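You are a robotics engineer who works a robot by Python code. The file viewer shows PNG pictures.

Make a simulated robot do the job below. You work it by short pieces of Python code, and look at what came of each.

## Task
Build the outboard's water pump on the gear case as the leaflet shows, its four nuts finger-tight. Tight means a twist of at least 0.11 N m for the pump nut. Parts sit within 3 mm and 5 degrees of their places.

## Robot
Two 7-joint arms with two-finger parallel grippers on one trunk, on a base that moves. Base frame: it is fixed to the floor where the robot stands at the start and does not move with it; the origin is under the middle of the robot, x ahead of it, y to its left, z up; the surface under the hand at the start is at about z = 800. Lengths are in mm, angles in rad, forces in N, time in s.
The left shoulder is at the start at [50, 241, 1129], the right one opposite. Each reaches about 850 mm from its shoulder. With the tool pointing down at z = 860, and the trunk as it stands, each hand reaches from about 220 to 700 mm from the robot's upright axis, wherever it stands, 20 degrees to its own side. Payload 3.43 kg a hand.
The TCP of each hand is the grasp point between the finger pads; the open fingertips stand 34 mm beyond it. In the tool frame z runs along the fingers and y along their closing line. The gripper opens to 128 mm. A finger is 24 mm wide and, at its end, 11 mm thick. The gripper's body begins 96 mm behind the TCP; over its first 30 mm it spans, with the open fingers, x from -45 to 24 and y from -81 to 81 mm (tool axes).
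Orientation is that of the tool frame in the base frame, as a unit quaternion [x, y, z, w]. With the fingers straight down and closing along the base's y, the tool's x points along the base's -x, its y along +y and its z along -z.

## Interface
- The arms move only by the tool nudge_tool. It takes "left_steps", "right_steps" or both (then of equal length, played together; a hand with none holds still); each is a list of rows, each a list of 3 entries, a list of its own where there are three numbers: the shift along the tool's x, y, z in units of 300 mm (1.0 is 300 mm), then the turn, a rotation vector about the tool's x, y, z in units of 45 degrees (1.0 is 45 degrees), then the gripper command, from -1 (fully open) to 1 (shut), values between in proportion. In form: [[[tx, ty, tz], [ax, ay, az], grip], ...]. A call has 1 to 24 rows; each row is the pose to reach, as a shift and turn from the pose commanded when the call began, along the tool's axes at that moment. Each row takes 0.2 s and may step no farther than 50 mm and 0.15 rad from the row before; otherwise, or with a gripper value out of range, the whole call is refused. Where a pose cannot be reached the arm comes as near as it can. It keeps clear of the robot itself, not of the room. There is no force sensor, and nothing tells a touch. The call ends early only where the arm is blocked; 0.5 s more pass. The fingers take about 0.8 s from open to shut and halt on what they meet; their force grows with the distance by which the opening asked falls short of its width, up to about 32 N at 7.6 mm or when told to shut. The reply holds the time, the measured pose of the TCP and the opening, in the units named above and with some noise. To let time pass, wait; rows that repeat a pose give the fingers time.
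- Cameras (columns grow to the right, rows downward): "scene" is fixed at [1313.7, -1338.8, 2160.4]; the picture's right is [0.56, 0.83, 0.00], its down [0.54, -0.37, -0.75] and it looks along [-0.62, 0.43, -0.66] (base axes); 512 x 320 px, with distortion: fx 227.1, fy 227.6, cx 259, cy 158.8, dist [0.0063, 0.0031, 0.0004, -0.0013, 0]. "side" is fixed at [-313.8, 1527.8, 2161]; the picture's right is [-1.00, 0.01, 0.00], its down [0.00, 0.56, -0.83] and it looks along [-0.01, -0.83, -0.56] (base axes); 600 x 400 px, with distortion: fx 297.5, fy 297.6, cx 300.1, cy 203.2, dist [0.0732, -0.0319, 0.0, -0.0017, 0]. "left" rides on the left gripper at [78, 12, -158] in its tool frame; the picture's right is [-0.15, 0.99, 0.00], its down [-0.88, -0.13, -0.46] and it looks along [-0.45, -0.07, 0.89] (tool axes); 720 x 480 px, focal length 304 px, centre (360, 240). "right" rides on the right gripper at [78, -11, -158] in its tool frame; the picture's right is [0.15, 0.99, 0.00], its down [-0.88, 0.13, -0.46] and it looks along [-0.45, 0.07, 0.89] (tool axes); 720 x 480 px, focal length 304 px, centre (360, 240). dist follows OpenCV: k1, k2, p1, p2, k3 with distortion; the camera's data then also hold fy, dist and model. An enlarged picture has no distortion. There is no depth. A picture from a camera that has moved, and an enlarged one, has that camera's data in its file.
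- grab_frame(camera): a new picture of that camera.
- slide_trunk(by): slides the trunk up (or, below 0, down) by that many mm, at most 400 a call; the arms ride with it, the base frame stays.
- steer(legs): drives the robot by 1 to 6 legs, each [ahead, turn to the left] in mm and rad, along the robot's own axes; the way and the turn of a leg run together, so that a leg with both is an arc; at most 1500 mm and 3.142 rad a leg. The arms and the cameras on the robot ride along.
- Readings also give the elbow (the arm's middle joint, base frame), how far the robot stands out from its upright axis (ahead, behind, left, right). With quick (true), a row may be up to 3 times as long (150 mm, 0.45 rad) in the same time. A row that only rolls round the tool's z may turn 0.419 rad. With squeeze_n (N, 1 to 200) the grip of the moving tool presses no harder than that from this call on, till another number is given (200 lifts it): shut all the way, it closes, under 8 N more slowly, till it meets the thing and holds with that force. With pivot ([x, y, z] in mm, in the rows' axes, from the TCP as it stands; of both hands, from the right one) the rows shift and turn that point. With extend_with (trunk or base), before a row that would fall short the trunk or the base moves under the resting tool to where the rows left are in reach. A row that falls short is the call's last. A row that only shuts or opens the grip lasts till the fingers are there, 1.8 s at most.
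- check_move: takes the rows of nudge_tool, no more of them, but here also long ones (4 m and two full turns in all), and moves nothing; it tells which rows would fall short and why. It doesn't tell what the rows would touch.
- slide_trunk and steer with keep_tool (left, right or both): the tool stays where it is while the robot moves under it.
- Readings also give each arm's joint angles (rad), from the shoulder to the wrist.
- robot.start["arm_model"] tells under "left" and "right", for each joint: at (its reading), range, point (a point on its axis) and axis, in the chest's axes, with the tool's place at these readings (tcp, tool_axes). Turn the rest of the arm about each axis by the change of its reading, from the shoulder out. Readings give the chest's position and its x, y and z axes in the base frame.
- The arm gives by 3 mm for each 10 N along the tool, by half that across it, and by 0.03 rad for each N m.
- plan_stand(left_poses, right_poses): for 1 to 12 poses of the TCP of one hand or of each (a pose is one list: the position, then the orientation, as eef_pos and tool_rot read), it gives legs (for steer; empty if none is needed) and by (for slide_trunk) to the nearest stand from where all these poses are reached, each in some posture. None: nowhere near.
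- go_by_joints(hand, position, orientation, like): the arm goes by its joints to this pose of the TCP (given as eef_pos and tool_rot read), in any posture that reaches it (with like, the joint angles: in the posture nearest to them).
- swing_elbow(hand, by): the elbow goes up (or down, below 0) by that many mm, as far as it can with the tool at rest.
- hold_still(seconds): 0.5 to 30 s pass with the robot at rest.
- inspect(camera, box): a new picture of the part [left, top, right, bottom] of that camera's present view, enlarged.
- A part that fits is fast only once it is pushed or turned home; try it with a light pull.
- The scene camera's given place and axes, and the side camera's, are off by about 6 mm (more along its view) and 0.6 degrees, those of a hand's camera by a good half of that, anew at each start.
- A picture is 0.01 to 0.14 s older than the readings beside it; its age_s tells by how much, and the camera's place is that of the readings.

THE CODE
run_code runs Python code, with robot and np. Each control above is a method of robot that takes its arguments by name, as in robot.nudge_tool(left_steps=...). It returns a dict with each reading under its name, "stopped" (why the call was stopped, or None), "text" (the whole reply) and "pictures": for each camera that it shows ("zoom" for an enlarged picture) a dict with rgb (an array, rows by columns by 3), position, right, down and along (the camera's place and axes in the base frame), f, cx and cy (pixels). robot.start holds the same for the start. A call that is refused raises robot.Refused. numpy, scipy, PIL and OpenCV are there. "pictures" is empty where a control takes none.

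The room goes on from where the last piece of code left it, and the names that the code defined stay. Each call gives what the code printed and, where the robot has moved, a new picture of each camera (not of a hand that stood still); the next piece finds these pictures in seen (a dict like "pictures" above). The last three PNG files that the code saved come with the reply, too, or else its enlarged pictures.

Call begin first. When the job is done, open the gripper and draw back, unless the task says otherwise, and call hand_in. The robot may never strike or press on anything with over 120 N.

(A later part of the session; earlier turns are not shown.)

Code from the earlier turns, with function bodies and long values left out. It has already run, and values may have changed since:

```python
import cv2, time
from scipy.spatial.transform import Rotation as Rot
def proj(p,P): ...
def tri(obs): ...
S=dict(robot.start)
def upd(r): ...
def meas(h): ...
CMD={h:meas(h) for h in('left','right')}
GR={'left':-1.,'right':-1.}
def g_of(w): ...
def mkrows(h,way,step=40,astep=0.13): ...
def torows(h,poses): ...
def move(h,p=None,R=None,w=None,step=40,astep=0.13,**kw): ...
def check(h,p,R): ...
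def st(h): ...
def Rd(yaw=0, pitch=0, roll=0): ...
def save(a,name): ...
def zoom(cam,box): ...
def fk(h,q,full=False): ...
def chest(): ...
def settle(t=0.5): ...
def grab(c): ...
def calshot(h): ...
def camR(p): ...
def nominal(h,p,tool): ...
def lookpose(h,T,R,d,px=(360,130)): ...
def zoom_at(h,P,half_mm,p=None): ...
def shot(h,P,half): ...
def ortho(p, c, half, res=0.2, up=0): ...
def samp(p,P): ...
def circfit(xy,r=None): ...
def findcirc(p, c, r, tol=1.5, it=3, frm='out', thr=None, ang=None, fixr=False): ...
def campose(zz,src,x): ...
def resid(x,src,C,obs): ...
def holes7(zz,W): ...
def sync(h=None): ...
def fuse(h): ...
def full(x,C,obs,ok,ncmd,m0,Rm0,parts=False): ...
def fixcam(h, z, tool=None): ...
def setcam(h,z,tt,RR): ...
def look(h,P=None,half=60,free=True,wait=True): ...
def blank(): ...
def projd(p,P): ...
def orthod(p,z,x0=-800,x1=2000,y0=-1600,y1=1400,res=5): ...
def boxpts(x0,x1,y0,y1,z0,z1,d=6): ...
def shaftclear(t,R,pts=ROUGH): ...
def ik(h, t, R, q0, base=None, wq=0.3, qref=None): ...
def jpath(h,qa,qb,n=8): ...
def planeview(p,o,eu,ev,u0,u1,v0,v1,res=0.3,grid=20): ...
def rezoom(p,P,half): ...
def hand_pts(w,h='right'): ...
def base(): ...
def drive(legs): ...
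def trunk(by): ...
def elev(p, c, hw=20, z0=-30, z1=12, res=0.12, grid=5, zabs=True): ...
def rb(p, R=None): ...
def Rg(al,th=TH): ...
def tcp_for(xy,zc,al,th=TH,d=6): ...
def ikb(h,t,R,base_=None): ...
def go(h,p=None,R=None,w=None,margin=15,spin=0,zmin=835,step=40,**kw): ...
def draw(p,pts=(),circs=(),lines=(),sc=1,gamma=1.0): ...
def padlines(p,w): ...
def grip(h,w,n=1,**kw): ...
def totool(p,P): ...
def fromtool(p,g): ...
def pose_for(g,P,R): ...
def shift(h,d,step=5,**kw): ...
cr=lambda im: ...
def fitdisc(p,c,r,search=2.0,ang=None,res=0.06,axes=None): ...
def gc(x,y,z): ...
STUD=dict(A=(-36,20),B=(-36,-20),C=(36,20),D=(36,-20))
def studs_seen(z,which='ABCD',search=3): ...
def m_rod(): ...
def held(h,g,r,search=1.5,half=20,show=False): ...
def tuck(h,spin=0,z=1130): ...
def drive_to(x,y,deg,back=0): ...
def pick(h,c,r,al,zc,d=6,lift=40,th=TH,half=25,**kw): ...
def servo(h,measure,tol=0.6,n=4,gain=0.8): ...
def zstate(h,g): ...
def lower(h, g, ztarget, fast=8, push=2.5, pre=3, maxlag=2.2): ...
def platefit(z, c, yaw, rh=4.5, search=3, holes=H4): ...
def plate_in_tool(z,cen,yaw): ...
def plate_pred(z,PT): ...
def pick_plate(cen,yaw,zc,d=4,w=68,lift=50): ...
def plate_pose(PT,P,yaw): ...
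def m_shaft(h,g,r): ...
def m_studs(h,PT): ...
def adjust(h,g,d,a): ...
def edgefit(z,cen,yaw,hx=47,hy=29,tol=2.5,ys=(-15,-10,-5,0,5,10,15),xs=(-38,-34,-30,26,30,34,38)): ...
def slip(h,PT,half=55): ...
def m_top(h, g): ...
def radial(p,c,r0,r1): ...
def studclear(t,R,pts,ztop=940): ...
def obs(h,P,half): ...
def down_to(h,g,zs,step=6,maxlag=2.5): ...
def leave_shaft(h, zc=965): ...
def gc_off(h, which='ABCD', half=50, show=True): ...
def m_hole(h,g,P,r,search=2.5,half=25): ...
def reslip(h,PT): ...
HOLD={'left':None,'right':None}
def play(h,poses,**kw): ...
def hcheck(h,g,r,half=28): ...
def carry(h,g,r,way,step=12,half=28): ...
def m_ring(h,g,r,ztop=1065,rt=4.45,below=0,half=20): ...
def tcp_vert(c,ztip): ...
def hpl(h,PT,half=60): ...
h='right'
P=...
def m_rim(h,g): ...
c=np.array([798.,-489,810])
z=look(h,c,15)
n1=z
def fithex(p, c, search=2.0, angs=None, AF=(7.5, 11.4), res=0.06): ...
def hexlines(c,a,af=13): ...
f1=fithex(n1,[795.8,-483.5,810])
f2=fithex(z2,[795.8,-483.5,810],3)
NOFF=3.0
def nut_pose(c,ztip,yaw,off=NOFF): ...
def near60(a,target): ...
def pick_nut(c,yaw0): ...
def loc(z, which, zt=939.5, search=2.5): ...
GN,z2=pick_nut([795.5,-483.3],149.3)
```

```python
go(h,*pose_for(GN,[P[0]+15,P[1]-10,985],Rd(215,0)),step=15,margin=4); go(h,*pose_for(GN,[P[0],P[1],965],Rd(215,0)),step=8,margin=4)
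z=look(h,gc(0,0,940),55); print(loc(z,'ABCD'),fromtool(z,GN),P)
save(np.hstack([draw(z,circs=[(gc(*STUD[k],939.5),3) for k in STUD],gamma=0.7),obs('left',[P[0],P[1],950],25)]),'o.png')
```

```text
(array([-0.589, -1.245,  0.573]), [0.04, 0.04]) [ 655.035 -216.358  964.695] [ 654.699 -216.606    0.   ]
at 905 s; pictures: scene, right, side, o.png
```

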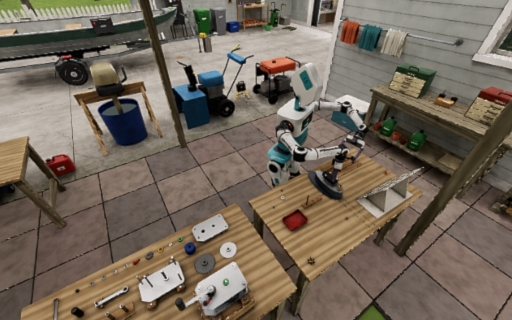

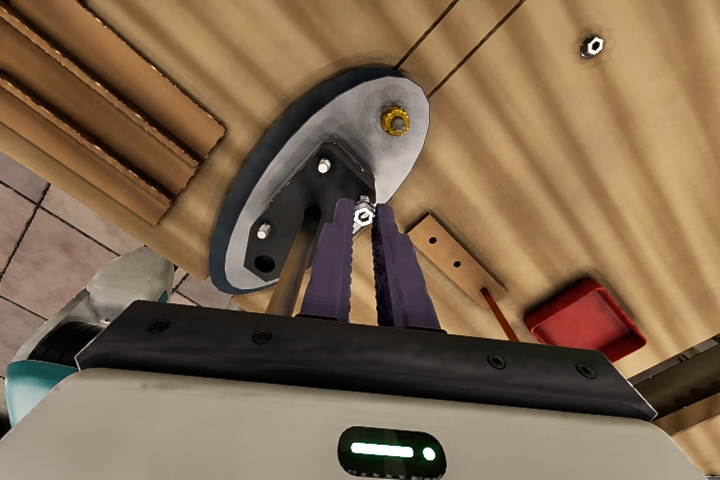

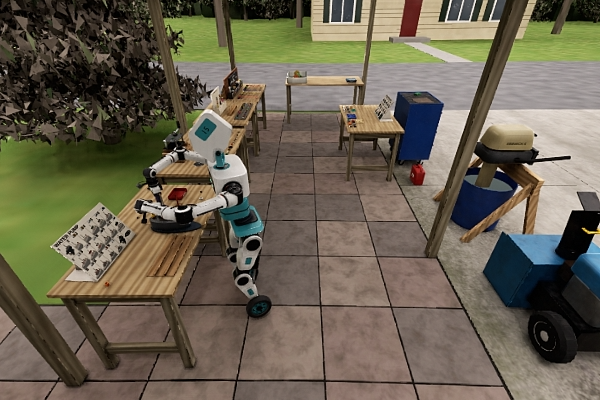

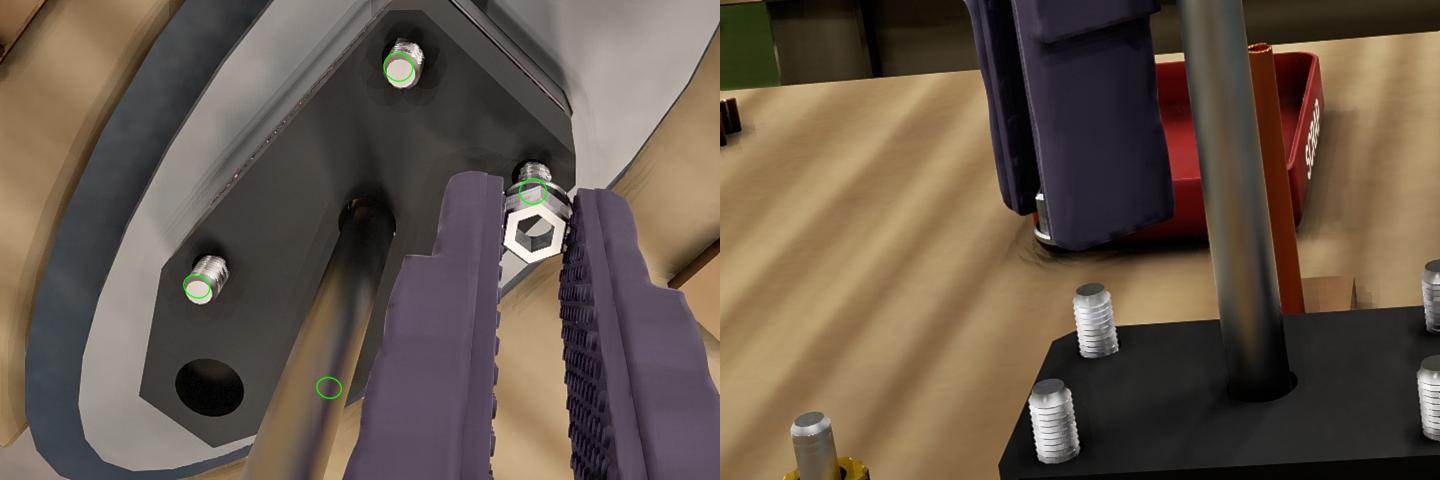

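```python
def m_stud(k,g,refs):
    def m():
        z=look('right',gc(0,0,940),55); x,res=loc(z,refs); c=fromtool(z,g); T=gc(*STUD[k],939.5)+x; print('  nut top',c,'stud',T,res); assert len(res)>=2 and max(res)<0.3
        return T-c,z
    return m
shift(h,[-0.8,-1.3,-12],step=3)
z=servo(h,m_stud('D',GN,'AC'),tol=0.4,n=6)
ob=look('left',[P[0],P[1],942],20,wait=False)
save(elev(ob,[P[0],P[1],940],24,-16,16,0.06),'o.png')
```

```text
nut top [ 654.604 -217.534  952.398] stud [ 654.13  -217.826  939.631] [0.03, 0.03]
  off [ -0.474  -0.292 -12.766]
  nut top [ 654.157 -217.778  951.858] stud [ 654.146 -217.095  938.95 ] [0.04, 0.04]
  off [ -0.011   0.684 -12.907]
  nut top [ 654.133 -217.546  951.704] stud [ 654.266 -216.975  938.951] [0.04, 0.04]
  off [  0.133   0.571 -12.753]
  nut top [ 654.102 -217.002  951.841] stud [ 654.799 -216.875  939.917] [0.01, 0.01]
  off [  0.697   0.127 -11.925]
  nut top [ 654.287 -216.266  951.813] stud [ 654.253 -216.895  939.639] [0.0, 0.0]
  off [ -0.034  -0.629 -12.174]
  nut top [ 654.271 -216.356  951.786] stud [ 654.253 -216.955  939.639] [0.0, 0.0]
  off [ -0.019  -0.599 -12.148]
not converged
at 912 s; pictures: scene, right, side, o.png
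```

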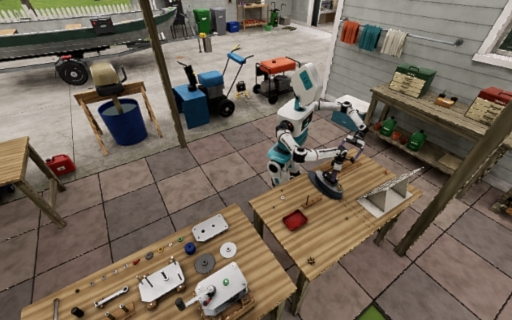

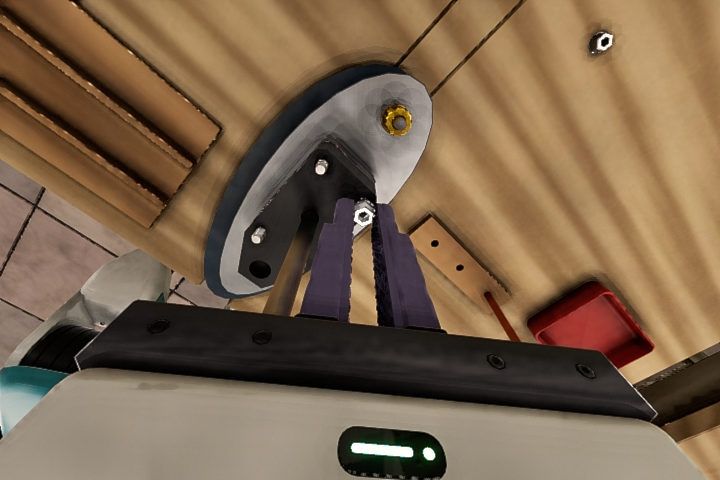

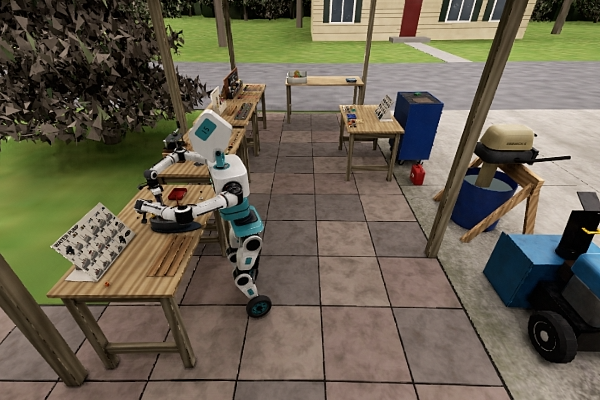

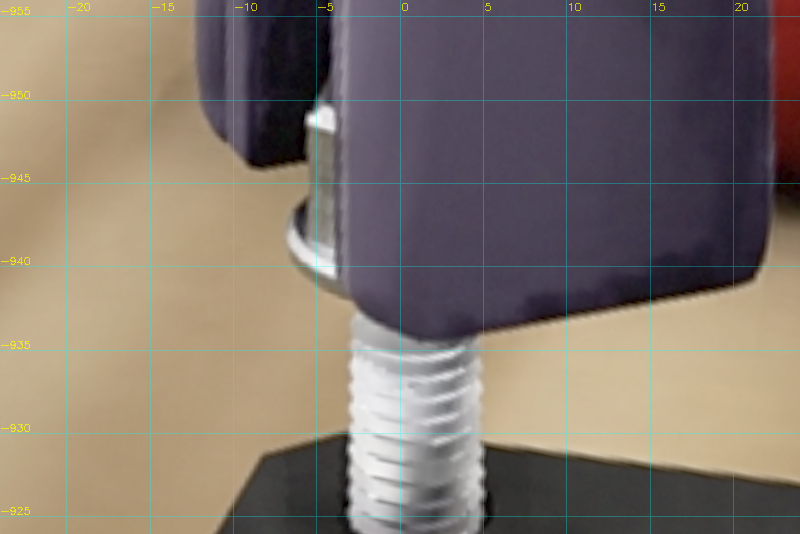

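```python
def yaw_of(R): x=R.apply([-1.,0,0]); return np.degrees(np.arctan2(x[1],x[0]))
def twist_poses(h,g,deg,dz=0,step=8.,grip_=None,start=None):
    p,R=CMD[h] if start is None else start; c=R.apply(g)+p; n=max(1,int(np.ceil(abs(deg)/step))); out=[]
    for i in range(1,n+1):
        R2=Rot.from_euler('z',deg*i/n,degrees=True)*R; out.append((c+[0,0,dz*i/n]-R2.apply(g),R2,GR[h] if grip_ is None else grip_))
    return out
def nstate(h,g):
    z=look(h,free=False); t,R=z['tool']; c=fromtool(z,g); cc=fromtool({'tool':CMD[h]},g); lag=np.degrees((R*CMD[h][1].inv()).as_rotvec()[2])
    print('  nut top',c,'vs cmd',c-cc,'yaw %.1f lag %.2f'%(yaw_of(R),lag),'w',S[h+'_gripper_width']); return c,c-cc,lag
shift(h,[0.1,0.1,-3],step=1,chk=False); nstate(h,GN); shift(h,[0,0,-2],step=1,chk=False); nstate(h,GN)
ims=[elev(look('left',[P[0],P[1],942],20,wait=False),[P[0],P[1],940],20,-16,16,0.08)]
for i in range(2):
    play(h,twist_poses(h,GN,-90,-0.3)); nstate(h,GN); ims.append(elev(look('left',[P[0],P[1],942],20,wait=False),[P[0],P[1],940],20,-16,16,0.08))
save(np.hstack(ims),'o.png')
```

```text
nut top [ 653.451 -217.385  949.668] vs cmd [-1.    -0.333  0.8  ] yaw -145.0 lag 0.02 w 13.7
  nut top [ 653.939 -217.13   947.577] vs cmd [-0.512 -0.077  0.709] yaw -145.1 lag -0.08 w 13.7
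  nut top [ 654.657 -216.644  946.473] vs cmd [ 0.206  0.409 -0.095] yaw 125.0 lag -0.03 w 13.7
  nut top [ 654.6   -216.396  946.505] vs cmd [0.149 0.656 0.237] yaw 35.1 lag 0.14 w 13.7
at 921 s; pictures: scene, right, side, o.png
```

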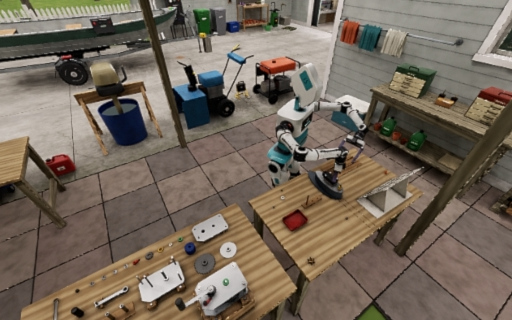

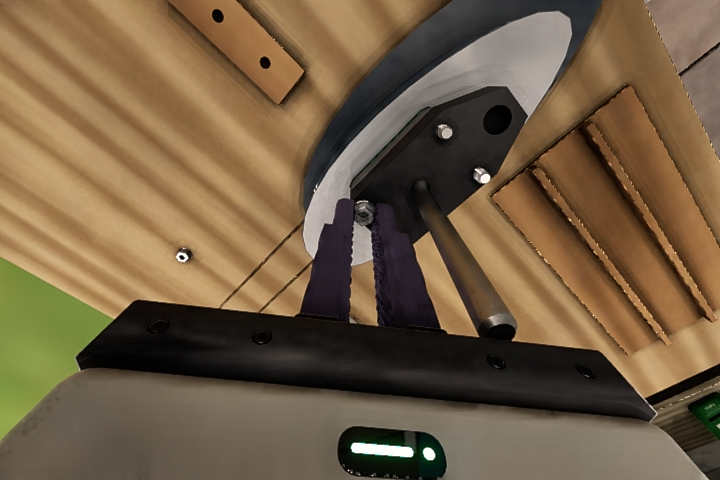

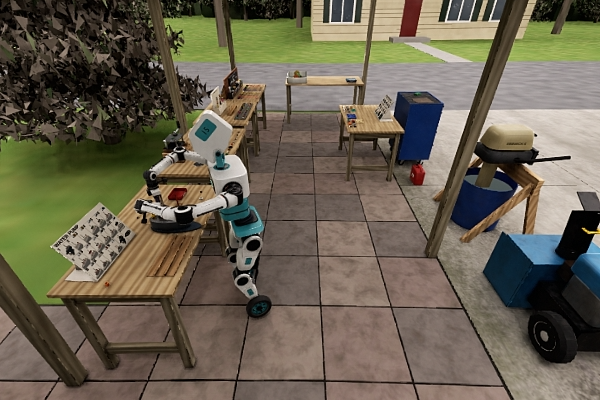

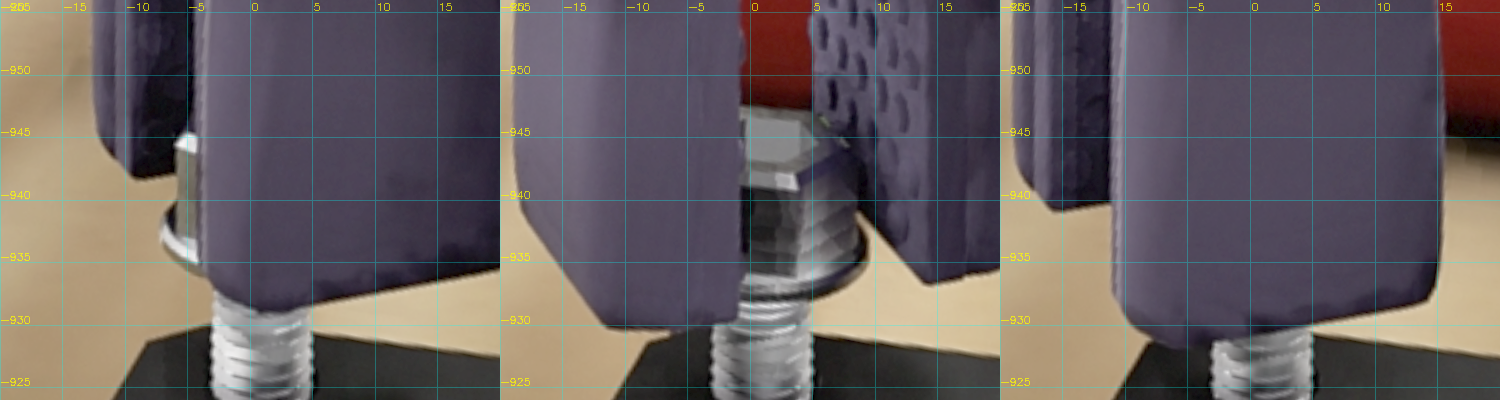

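```python
play(h,twist_poses(h,GN,-65,-0.2)); nstate(h,GN)
for dz in(-1.5,-1.5,3,1.5,1.5,-3):
    shift(h,[0,0,dz],step=1,chk=False); print(dz,end=''); nstate(h,GN)
z=look(h,fromtool({'tool':CMD[h]},GN),15,free=False,wait=False); f=fithex(z,fromtool(z,GN),1.5,AF=(7.5,)); print(totool(z,f[0])-GN,f[1],yaw_of(z['tool'][1]))
save(np.hstack([draw(z,gamma=0.6)[:400,160:560],elev(look('left',[P[0],P[1],942],20,wait=False),[P[0],P[1],940],20,-16,16,0.08)]),'o.png')
```

```text
nut top [ 654.578 -216.33   946.062] vs cmd [ 0.127  0.722 -0.006] yaw -29.8 lag 0.24 w 13.7
-1.5  nut top [ 654.784 -216.601  945.352] vs cmd [0.333 0.451 0.784] yaw -29.7 lag 0.27 w 13.7
-1.5  nut top [ 653.759 -217.219  944.308] vs cmd [-0.692 -0.167  1.24 ] yaw -29.7 lag 0.27 w 13.7
3  nut top [ 654.013 -217.292  945.342] vs cmd [-0.438 -0.24  -0.726] yaw -29.7 lag 0.28 w 13.7
1.5  nut top [ 653.656 -217.394  947.004] vs cmd [-0.795 -0.342 -0.564] yaw -29.8 lag 0.21 w 13.7
1.5  nut top [ 654.039 -217.287  949.308] vs cmd [-0.412 -0.234  0.24 ] yaw -29.7 lag 0.26 w 13.7
-3  nut top [ 654.059 -217.141  945.718] vs cmd [-0.392 -0.088 -0.35 ] yaw -29.8 lag 0.22 w 13.7
[ 0.022 -0.082 -0.   ] 59.0 -29.779895038955946
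at 931 s; pictures: scene, right, side, o.png
```

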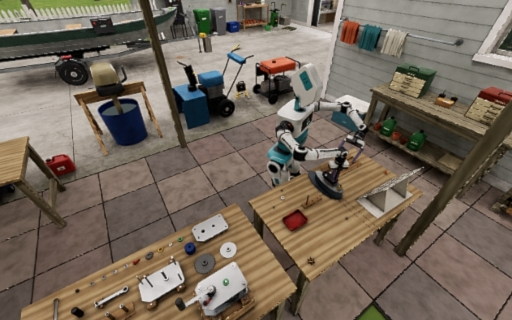

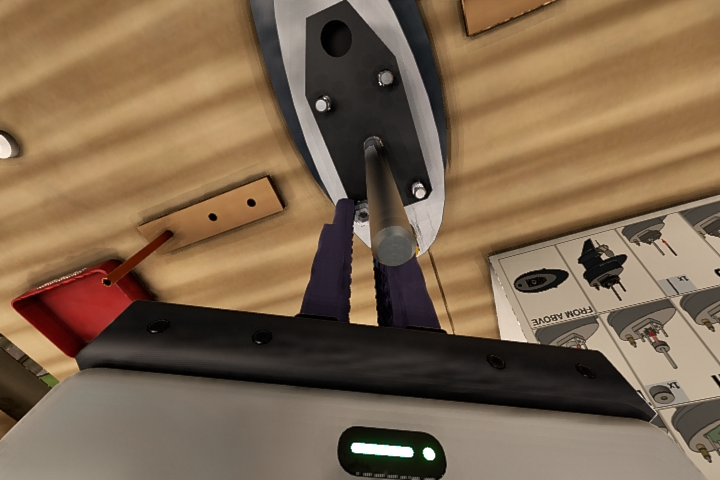

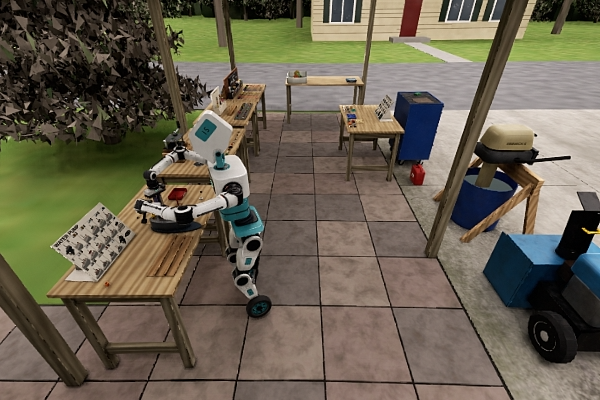

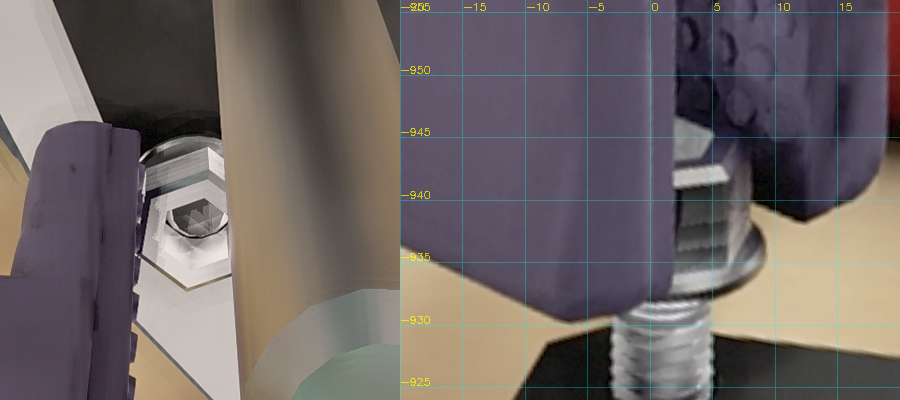

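```python
play(h,twist_poses(h,GN,30,0)); 
for i in range(8):
    shift(h,[0,0,-1.2],step=1.2,chk=False); c,e,lag=nstate(h,GN)
    if e[2]>2.2: break
save(elev(look('left',[P[0],P[1],938],20,wait=False),[P[0],P[1],936],20,-16,16,0.08),'o.png')
```

```text
nut top [ 654.178 -217.149  945.409] vs cmd [-0.273 -0.097  0.541] yaw -0.2 lag -0.15 w 13.7
  nut top [ 654.136 -216.743  944.419] vs cmd [-0.315  0.309  0.751] yaw -0.1 lag -0.10 w 13.7
  nut top [ 654.216 -216.286  943.395] vs cmd [-0.235  0.766  0.927] yaw -0.1 lag -0.14 w 13.7
  nut top [ 653.957 -217.66   941.742] vs cmd [-0.494 -0.608  0.474] yaw -0.1 lag -0.11 w 13.7
  nut top [ 653.951 -217.666  941.739] vs cmd [-0.5   -0.613  1.671] yaw -0.1 lag -0.11 w 13.7
  nut top [ 653.859 -217.733  941.738] vs cmd [-0.592 -0.681  2.87 ] yaw -0.1 lag -0.11 w 13.7
at 938 s; pictures: scene, right, side, o.png
```

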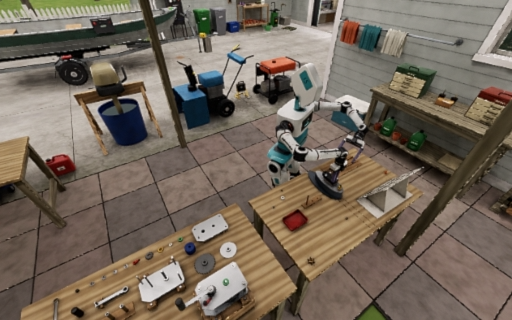

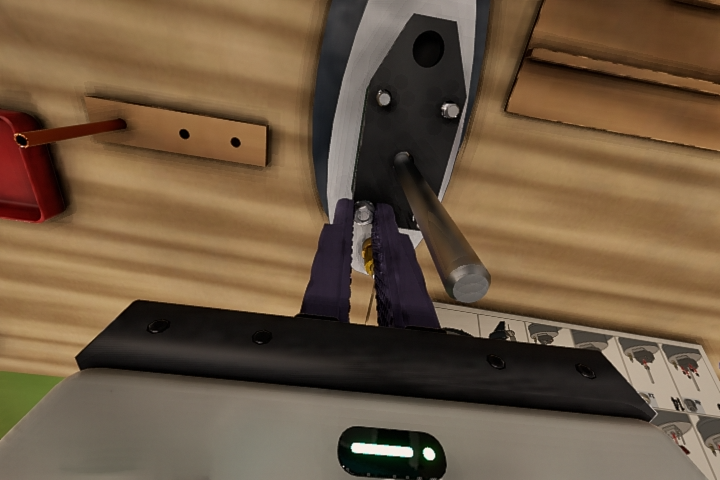

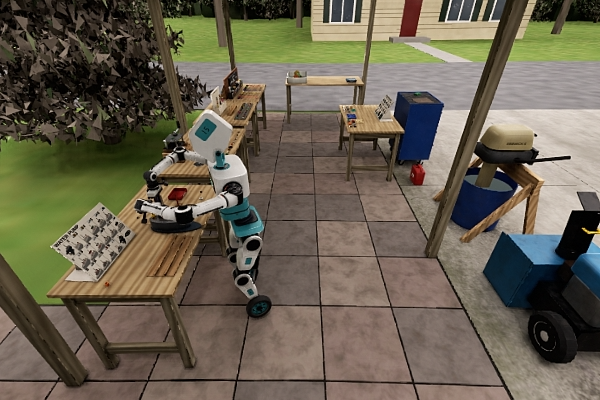

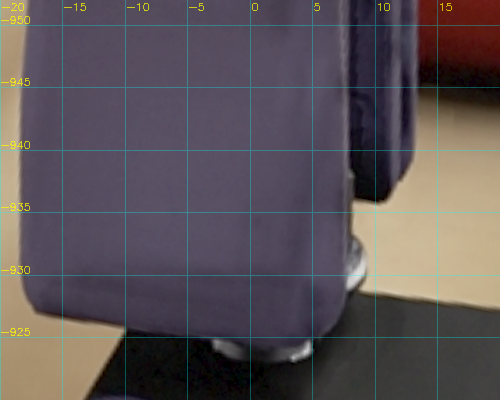

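```python
print(shaftclear(*meas(h),hand_pts(13.7)))
a=obs('left',gc(10,0,1060),35)
shift(h,[-0.2,-0.1,1.0],chk=False)
play(h,twist_poses(h,GN,-60,-0.2)); nstate(h,GN)
b=obs('left',gc(10,0,1060),35)
for dz in(2,1.5,1.5,-3):
    shift(h,[0,0,dz],step=1,chk=False); print(dz,end=''); nstate(h,GN)
save(np.hstack([a[:,60:660],b[:,60:660]]),'o.png')
```

```text
(7.7, 934.4)
  nut top [ 653.549 -216.623  941.578] vs cmd [-0.702  0.53   1.91 ] yaw -60.0 lag 0.01 w 13.7
2  nut top [ 653.549 -216.596  941.573] vs cmd [-0.702  0.556 -0.095] yaw -59.8 lag 0.18 w 13.7
1.5  nut top [ 653.574 -216.6    941.567] vs cmd [-0.677  0.553 -1.601] yaw -59.8 lag 0.19 w 13.7
1.5  nut top [ 653.593 -216.6    941.559] vs cmd [-0.658  0.553 -3.109] yaw -59.8 lag 0.19 w 13.7
-3  nut top [ 653.581 -216.6    941.569] vs cmd [-0.67   0.553 -0.099] yaw -59.8 lag 0.24 w 13.7
at 945 s; pictures: scene, right, side, o.png
```

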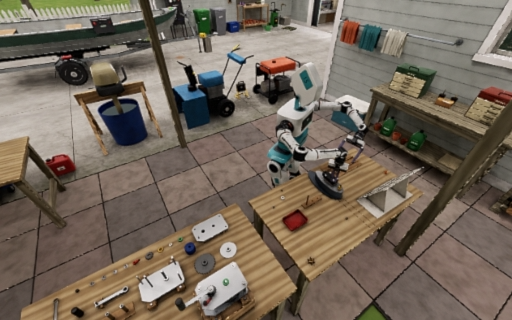

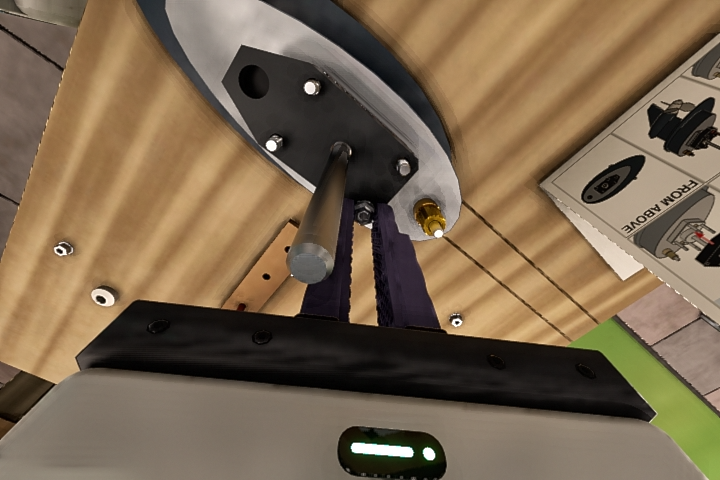

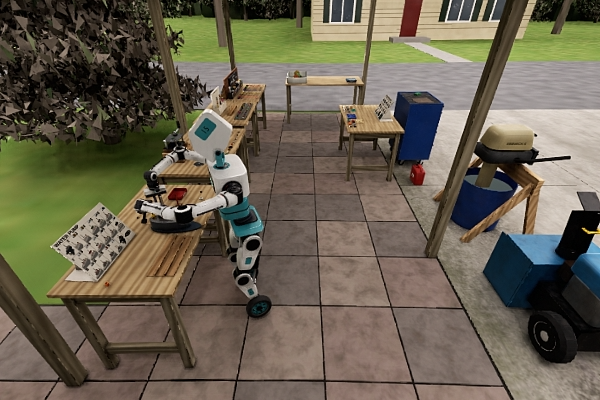

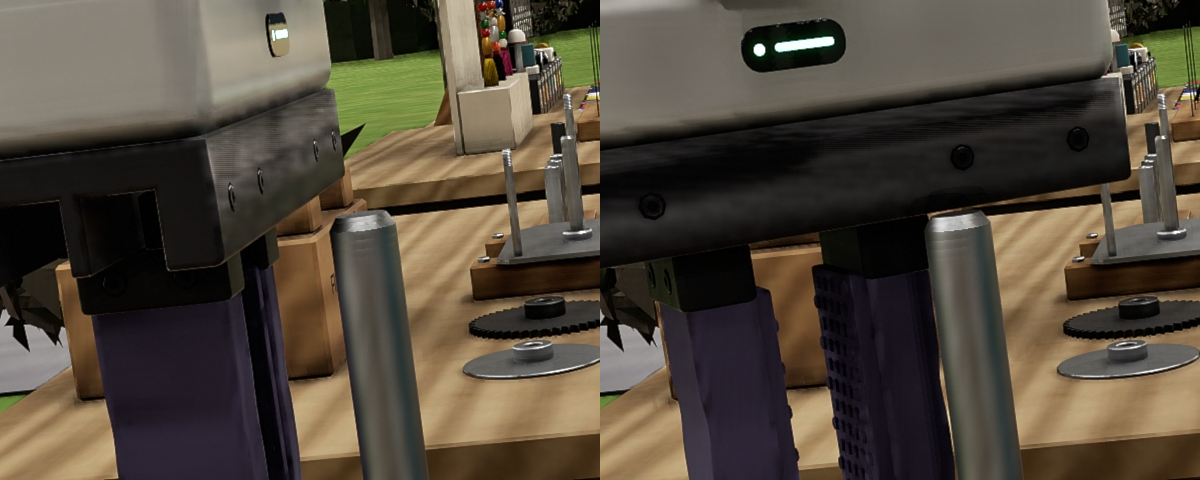

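```python
HOLD[h]=None
def hexang(h,g):
    z=look(h,fromtool({'tool':CMD[h]},g),15,free=False,wait=False); f=fithex(z,fromtool(z,g),1.5,AF=(11.4,7.5)); y=yaw_of(z['tool'][1])
    return (f[1]-(y+90)+30)%60-30,f,z
def stroke(h,g,dz=-0.21,sq=16,back=60,fwd=60,wopen=20):
    p,R=CMD[h]; go_=g_of(wopen)
    ps=[(p,R,go_)]+twist_poses(h,g,back,0,step=20,grip_=go_); ps+=[(ps[-1][0],ps[-1][1],go_)]*2+[(ps[-1][0],ps[-1][1],1.0)]
    play(h,ps,chk=False,squeeze_n=sq); w0=S[h+'_gripper_width']
    play(h,twist_poses(h,g,-fwd,dz,step=10),chk=False); settle(); w1=S[h+'_gripper_width']
    a,f,z=hexang(h,g); t,R=z['tool']; lag=np.degrees((R*CMD[h][1].inv()).as_rotvec()[2]); c=fromtool(z,g)
    print('w %.1f %.1f'%(w0,w1),'nut vs fingers %.1f deg (%.0f)'%(a,f[2]),'lag %.2f'%lag,'z %.1f'%c[2],'vs cmd',np.round(c-fromtool({'tool':CMD[h]},g),1),'seen',np.round(totool(z,f[0])-g,1))
    return a,w1,lag,z
def side(P,zc=936): return elev(look('left',[P[0],P[1],zc],20,wait=False),[P[0],P[1],zc],16,-16,16,0.08)
shift(h,[-0.4,0.3,0.2],chk=False)
ims=[side(P)]
for i in range(6): a,w,lag,z=stroke(h,GN)
ims.append(side(P)); ims.append(draw(z,gamma=0.6)[:400,160:560])
save(np.hstack(ims),'o.png')
```

```text
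w 14.4 14.4 nut vs fingers -1.1 deg (12) lag 0.06 z 940.6 vs cmd [ 0.4  0.  -1.1] seen [-0.1 -0.1  0. ]
w 14.4 14.4 nut vs fingers -1.4 deg (12) lag -0.12 z 942.3 vs cmd [0.1 0.2 0.8] seen [ 0.2 -0.1 -0. ]
w 14.4 14.4 nut vs fingers -0.3 deg (12) lag -0.16 z 942.1 vs cmd [ 0.6 -0.2  0.8] seen [ 0.9 -0.1 -0. ]
w 14.4 14.4 nut vs fingers -1.5 deg (11) lag -0.03 z 941.6 vs cmd [-0.3  0.4  0.6] seen [ 0.4 -0.1 -0. ]
w 14.4 14.4 nut vs fingers -1.1 deg (11) lag 0.09 z 939.9 vs cmd [-1.1  1.2 -0.9] seen [-1.1 -0.  -0. ]
w 14.4 14.4 nut vs fingers -1.0 deg (11) lag 0.00 z 940.5 vs cmd [ 0.1  1.2 -0.1] seen [-0.6 -0.1  0. ]
at 976 s; pictures: scene, side, o.png
```

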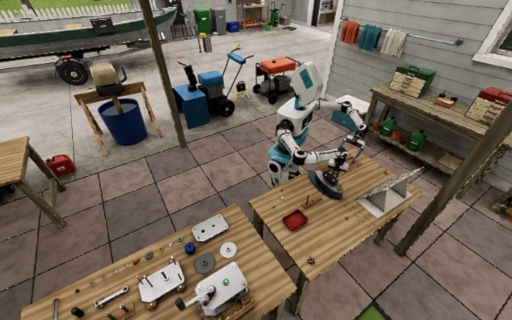

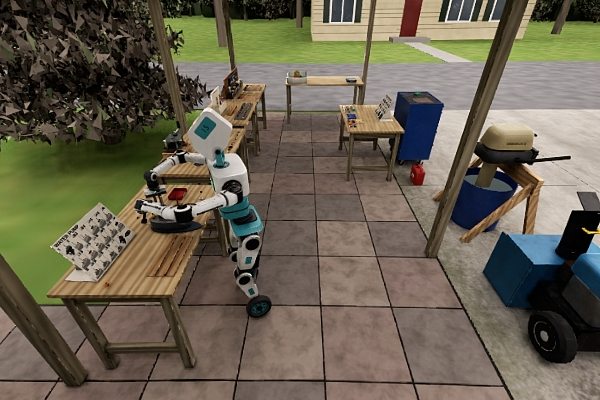

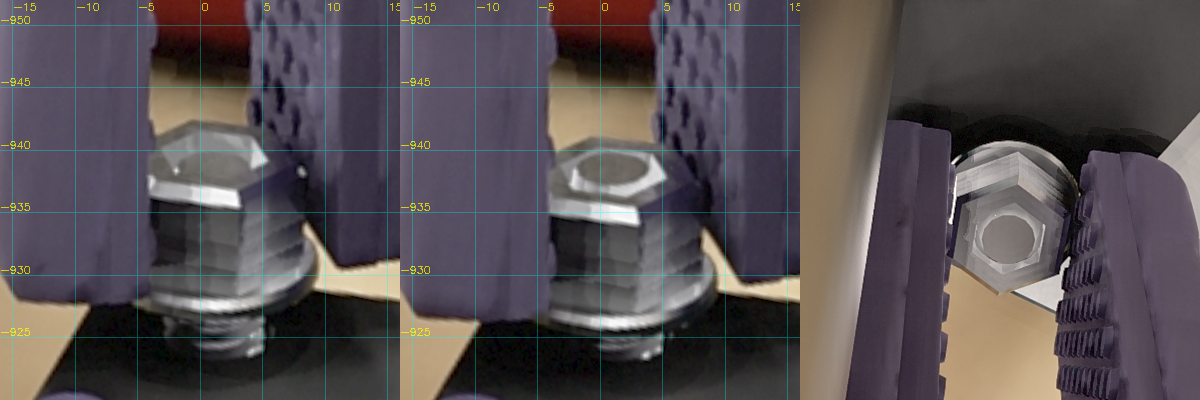

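```python
def rundown(h,g,n,dz=-0.22,a0=-1.0):
    for i in range(n):
        a,w,lag,z=stroke(h,g,dz)
        if abs(a-a0)>4 or abs(lag)>0.6: print('stall after',i+1); return True,z
    return False,z
done,z=rundown(h,GN,20)
save(np.hstack([side(P),draw(z,gamma=0.6)[:400,160:560]]),'o.png')
```

```text
w 14.4 14.4 nut vs fingers 0.5 deg (12) lag -0.00 z 939.6 vs cmd [-0.5  1.4 -0.7] seen [-0.5 -0.  -0. ]
w 14.4 14.4 nut vs fingers 0.8 deg (12) lag -0.25 z 939.6 vs cmd [-0.   0.9 -0.6] seen [-0.1 -0.   0. ]
w 14.4 14.4 nut vs fingers 1.6 deg (13) lag -0.08 z 941.0 vs cmd [-0.4  0.2  1.1] seen [-0.1 -0.1  0. ]
w 14.4 14.3 nut vs fingers 3.5 deg (13) lag -0.02 z 939.4 vs cmd [ 0.   0.6 -0.3] seen [-0.7  0.   0. ]
stall after 4
at 996 s; pictures: scene, side, o.png
```

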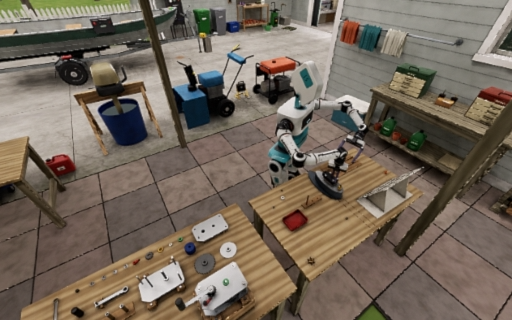

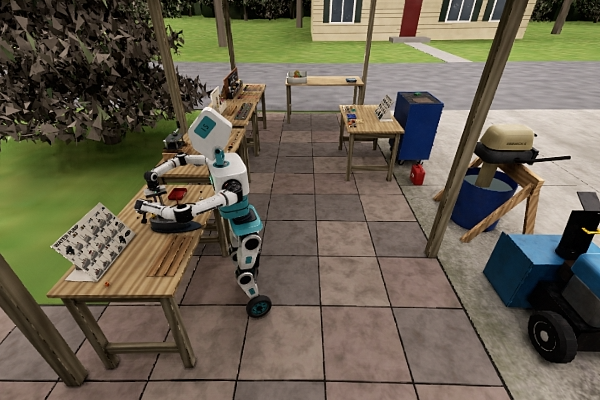

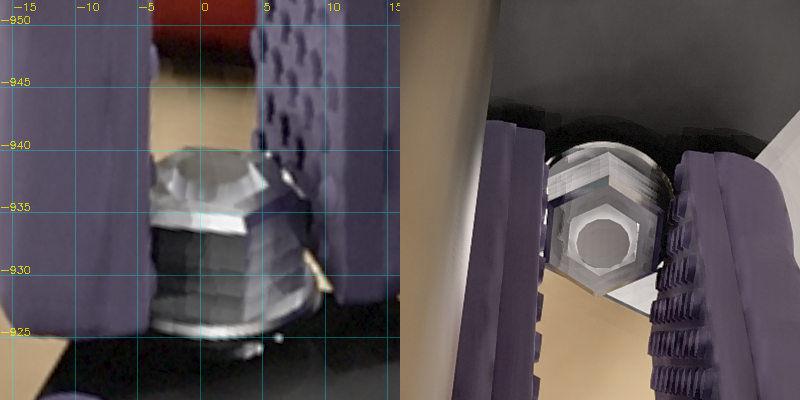

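```python
import inspect as _ins
save(side(P),'o.png')
```

```text
at 996 s; pictures: o.png
```

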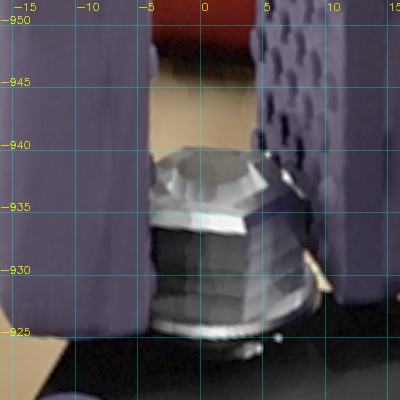

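```python
def rundown(h,g,n,dz=-0.22,a0=None):
    if a0 is None: a0=hexang(h,g)[0]
    for i in range(n):
        a,w,lag,z=stroke(h,g,dz)
        da=(a-a0+30)%60-30; a0=a
        if abs(da)>6 or abs(lag)>0.7: print('stall after',i+1,da); return True,z
    return False,z
s,z=rundown('right',GN,7)
save(np.hstack([side(P),cv2.resize(z['rgb'],(400,400))]),'o.png')
```

```text
w 14.3 14.3 nut vs fingers 3.6 deg (13) lag -0.09 z 939.5 vs cmd [-1.4  1.1 -0. ] seen [-0.8 -0.   0. ]
w 14.3 14.3 nut vs fingers 4.6 deg (13) lag -0.06 z 941.0 vs cmd [-1.   2.1  1.8] seen [-0.4 -0.2  0. ]
w 14.3 14.3 nut vs fingers 6.3 deg (13) lag -0.32 z 940.3 vs cmd [-0.4  0.3  1.2] seen [ 0.1 -0.1 -0. ]
w 14.3 13.3 nut vs fingers 20.2 deg (14) lag -0.20 z 939.3 vs cmd [0.2 1.9 0.5] seen [-1.1 -0.1 -0. ]
stall after 4 13.87244875772602
at 1016 s; pictures: scene, side, o.png
```

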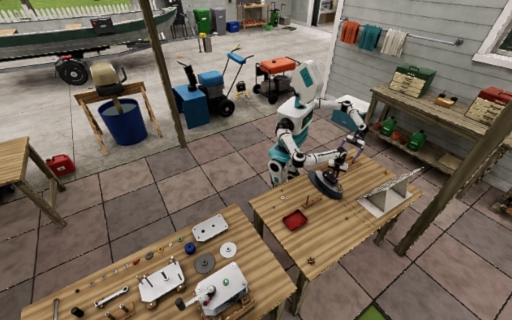

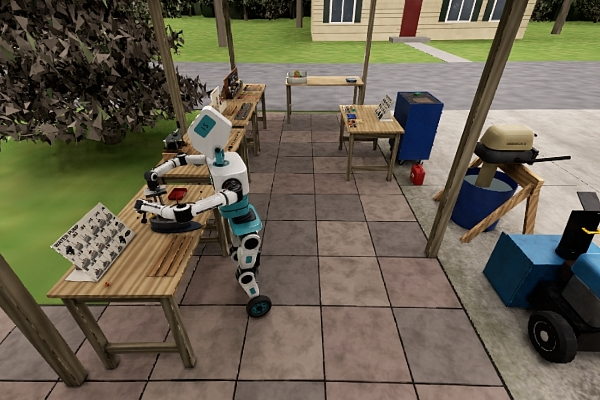

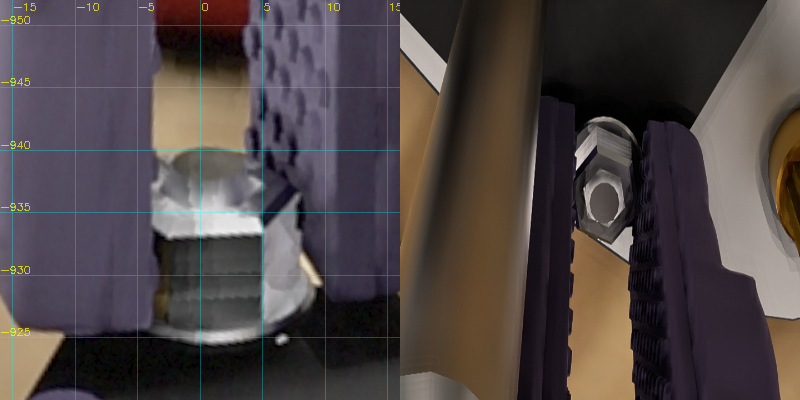

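```python
h='right'
grip(h,22); settle()
z=look(h,[P[0],P[1],938],14,free=False); c=fromtool(z,GN); f=fithex(z,[c[0],c[1],938],2,AF=(11.4,7.5)); print(f,yaw_of(z['tool'][1]))
a=planeview(z,np.array([f[0][0],f[0][1],938.]),np.array([0,-1.,0]),np.array([-1.,0,0]),-12,12,-12,12,0.04,5)
b=elev(look('left',[P[0],P[1],933],16,wait=False),[P[0],P[1],933],12,-12,12,0.04)
save(np.hstack([a,b]),'o.png')
```

```text
(array([ 654.796, -217.564,  938.   ]), 59.0, 14.2) -60.251549202499746
at 1019 s; pictures: scene, right, side, o.png
```

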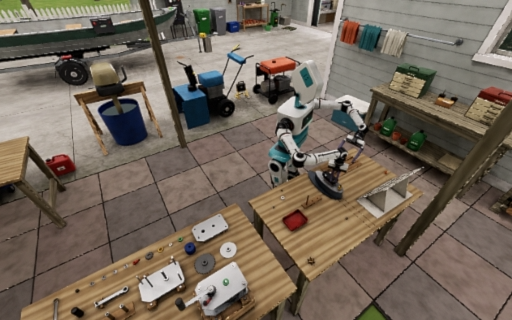

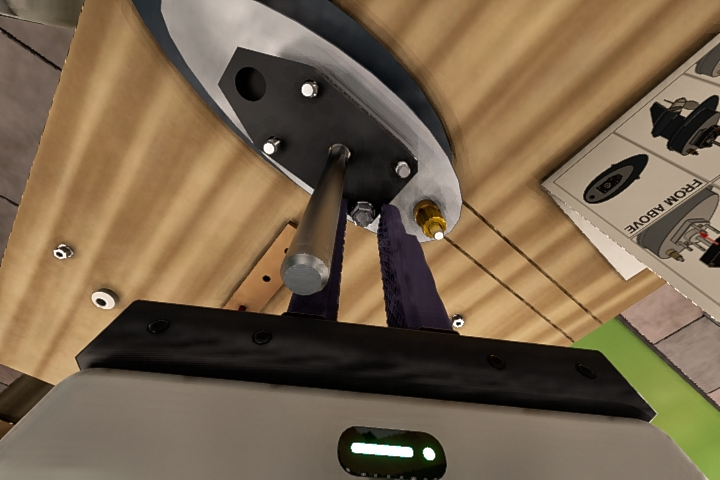

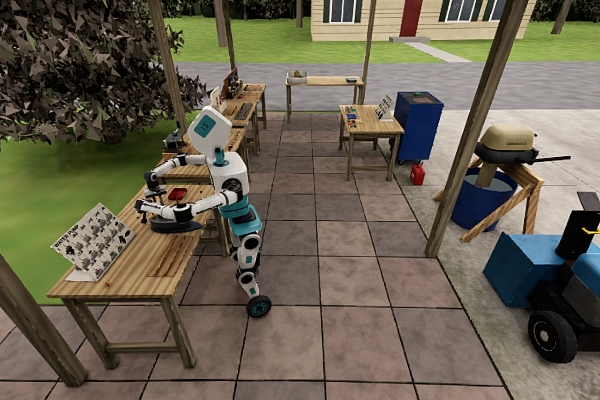

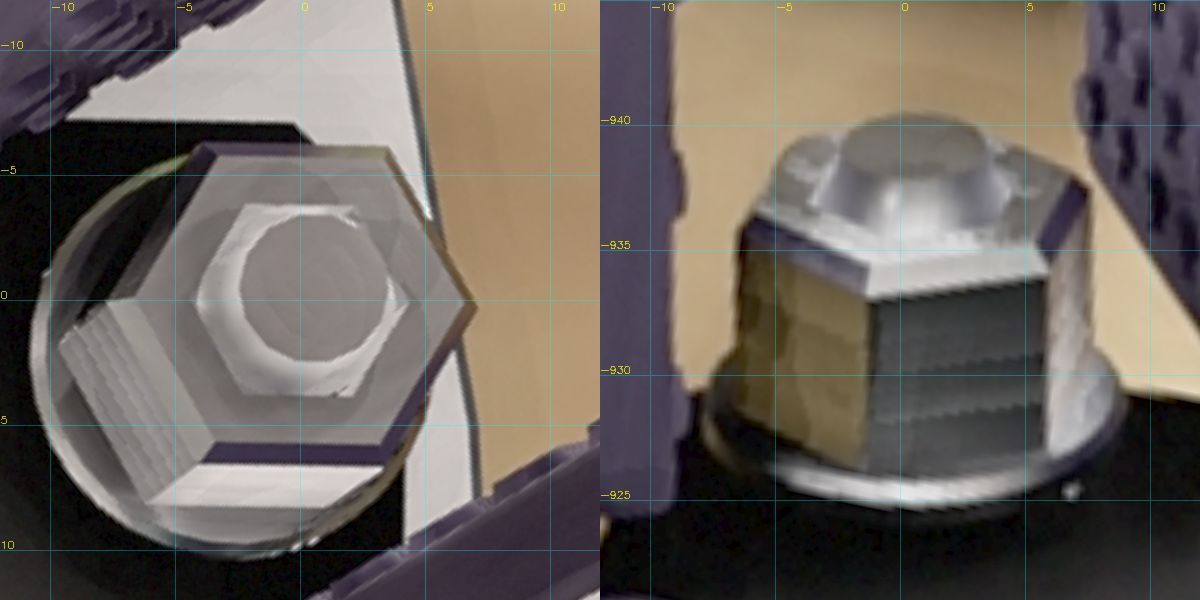

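```python
c=fromtool(z,GN); print('nut in tool',totool(z,f[0]),'cmd axis',fromtool({'tool':CMD[h]},GN),'P',P)
grip(h,0,squeeze_n=16); settle(); print(S[h+'_gripper_width']); print(hexang(h,GN)[:2])
for i in range(3): nstate(h,GN)
save(side(P),'o.png')
```

```text
nut in tool [ 2.414 -0.502 26.653] cmd axis [ 653.851 -216.852  938.848] P [ 654.699 -216.606    0.   ]
12.6
(np.float64(29.742183524384764), (array([ 654.385, -217.181,  938.196]), 59.5, 13.8))
  nut top [ 654.024 -216.522  938.196] vs cmd [ 0.173  0.33  -0.652] yaw -60.2 lag -0.24 w 12.6
  nut top [ 654.022 -216.519  938.195] vs cmd [ 0.171  0.333 -0.653] yaw -60.2 lag -0.25 w 12.6
  nut top [ 654.017 -216.571  938.194] vs cmd [ 0.166  0.282 -0.654] yaw -60.2 lag -0.25 w 12.6
at 1022 s; pictures: scene, right, side, o.png
```

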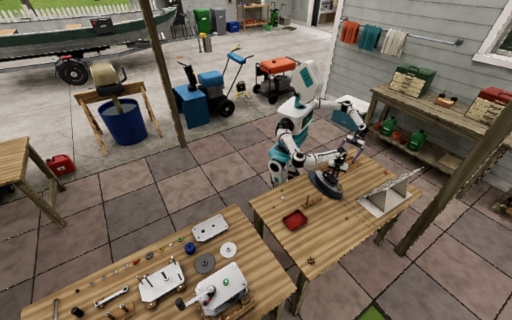

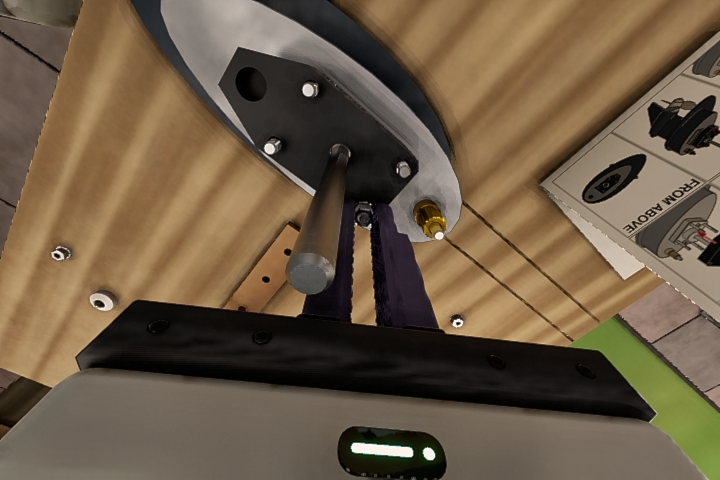

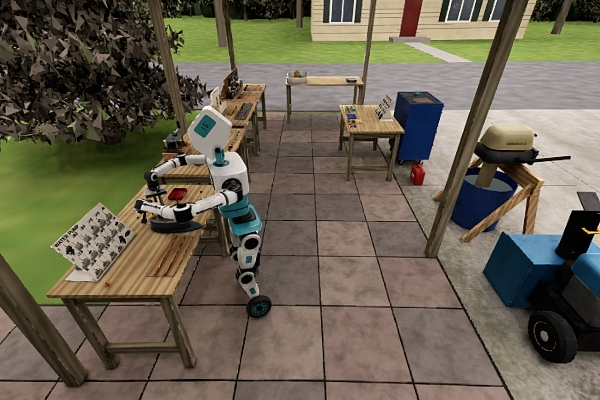

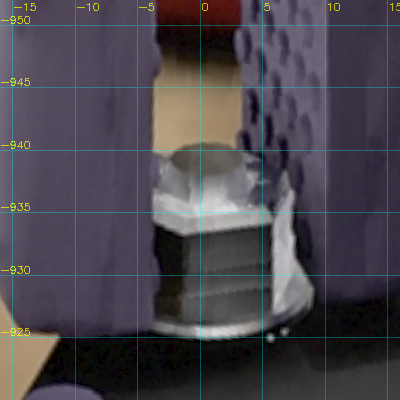

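```python
def wid(h): return S[h+'_gripper_width']
def yawlag(h):
    z=look(h,free=False,wait=False); return np.degrees((z['tool'][1]*CMD[h][1].inv()).as_rotvec()[2]),z
def regrip(h,g,back,sq=16,wopen=20,dz=0):
    p,R=CMD[h]; go_=g_of(wopen)
    ps=[(p,R,go_)]*2+twist_poses(h,g,back,dz,step=20,grip_=go_); ps+=[(ps[-1][0],ps[-1][1],go_)]*2+[(ps[-1][0],ps[-1][1],1.0)]
    play(h,ps,chk=False,squeeze_n=sq); return wid(h)
def turn(h,g,total=60,piece=20,pitch=1.3,dw=0.5,w0=None):
    w0=wid(h) if w0 is None else w0; done=0; log=[]
    while done<total-0.01:
        d=min(piece,total-done); play(h,twist_poses(h,g,-d,-pitch*d/360,step=10),chk=False); done+=d
        lag,z=yawlag(h); log.append((round(float(wid(h)),1),round(float(lag),2)))
        if wid(h)>w0+dw or lag>0.7: return done,True,log
    return done,False,log
def run2(h,g,n,y0,sq=16,piece=20,total=60):
    for i in range(n):
        back=(y0-yaw_of(CMD[h][1])+180)%360-180
        w0=regrip(h,g,back,sq); done,stall,log=turn(h,g,total,piece,w0=min(w0,12.7))
        a,f,z=hexang(h,g); c=fromtool(z,g); print('w0',w0,log,'ang %.1f'%(a%60),'z %.1f'%c[2],'vs cmd',np.round(c-fromtool({'tool':CMD[h]},g),1),'seen',np.round(totool(z,f[0])-g,1)[:2])
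        if stall: print('stall in stroke',i+1,'after',done); return True,z
    return False,z
print(yaw_of(CMD[h][1]))
s,z=run2(h,GN,8,0)
save(np.hstack([side(P),cv2.resize(z['rgb'],(400,400))]),'o.png')
```

```text
-59.99860273931635
w0 12.6 [(12.5, 0.13), (12.5, -0.16), (12.6, -0.27)] ang 30.8 z 939.4 vs cmd [-0.5 -0.7  0.7] seen [-0.5 -0.1]
w0 12.6 [(12.6, 0.01), (12.6, 0.17), (12.6, -0.18)] ang 29.7 z 938.5 vs cmd [-0.5  1.3  0.1] seen [-0.4  0. ]
w0 12.6 [(12.6, 0.12), (12.6, 0.12), (12.6, -0.21)] ang 29.7 z 937.7 vs cmd [-0.5  0.4 -0.4] seen [-0.6  0. ]
w0 12.6 [(12.6, 0.07), (12.6, -0.11), (12.6, -0.13)] ang 30.6 z 937.2 vs cmd [-0.5  1.2 -0.8] seen [-1.5  0. ]
w0 12.6 [(12.6, 0.32), (12.6, 0.14), (12.6, -0.05)] ang 30.6 z 936.9 vs cmd [-0.6  1.  -0.8] seen [-1.4 -0. ]
w0 12.6 [(12.6, 0.08), (12.6, -0.06), (12.6, -0.11)] ang 29.6 z 936.9 vs cmd [ 0.5  0.5 -0.6] seen [-0.5 -0. ]
w0 12.6 [(12.6, -0.01), (12.6, -0.06), (12.6, -0.18)] ang 30.7 z 936.3 vs cmd [-0.7  2.  -1. ] seen [-1.9  0.3]
w0 12.6 [(12.6, 0.48), (12.6, 0.12), (12.6, 0.55)] ang 30.9 z 937.3 vs cmd [0.4 0.9 0.2] seen [-1.2  0.1]
at 1063 s; pictures: scene, side, o.png
```

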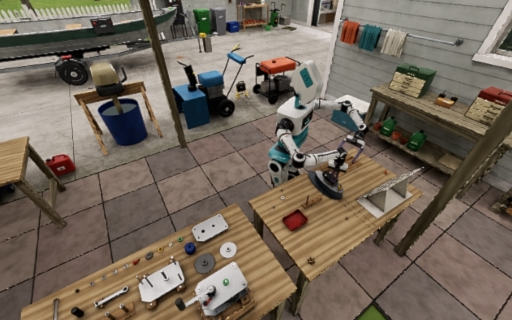

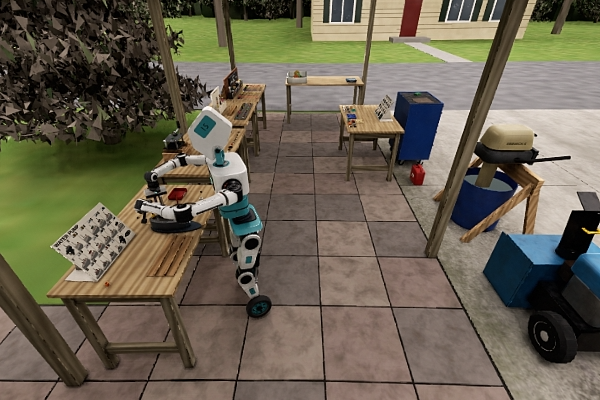

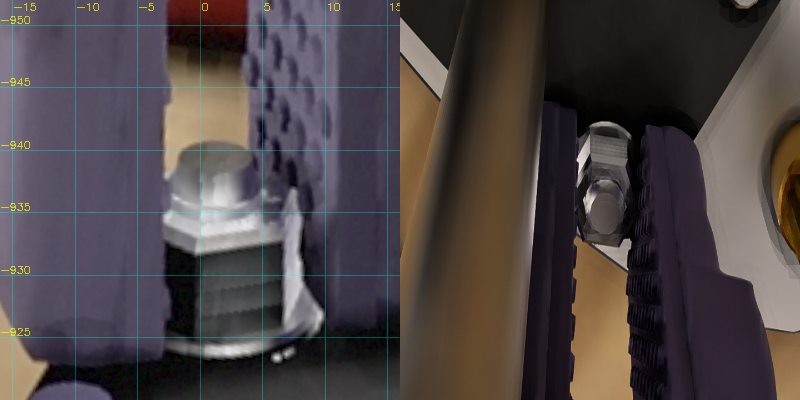

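```python
s,z=run2(h,GN,1,0,piece=10)
save(np.hstack([side(P),cv2.resize(z['rgb'],(400,400))]),'o.png')
```

```text
w0 12.8 [(12.6, 0.42), (12.6, 0.17), (12.6, 0.25), (12.6, 0.41), (12.6, 0.15), (12.6, -0.01)] ang 31.5 z 935.4 vs cmd [ 0.6  1.1 -1.5] seen [-1.2 -0. ]
at 1069 s; pictures: scene, side, o.png
```

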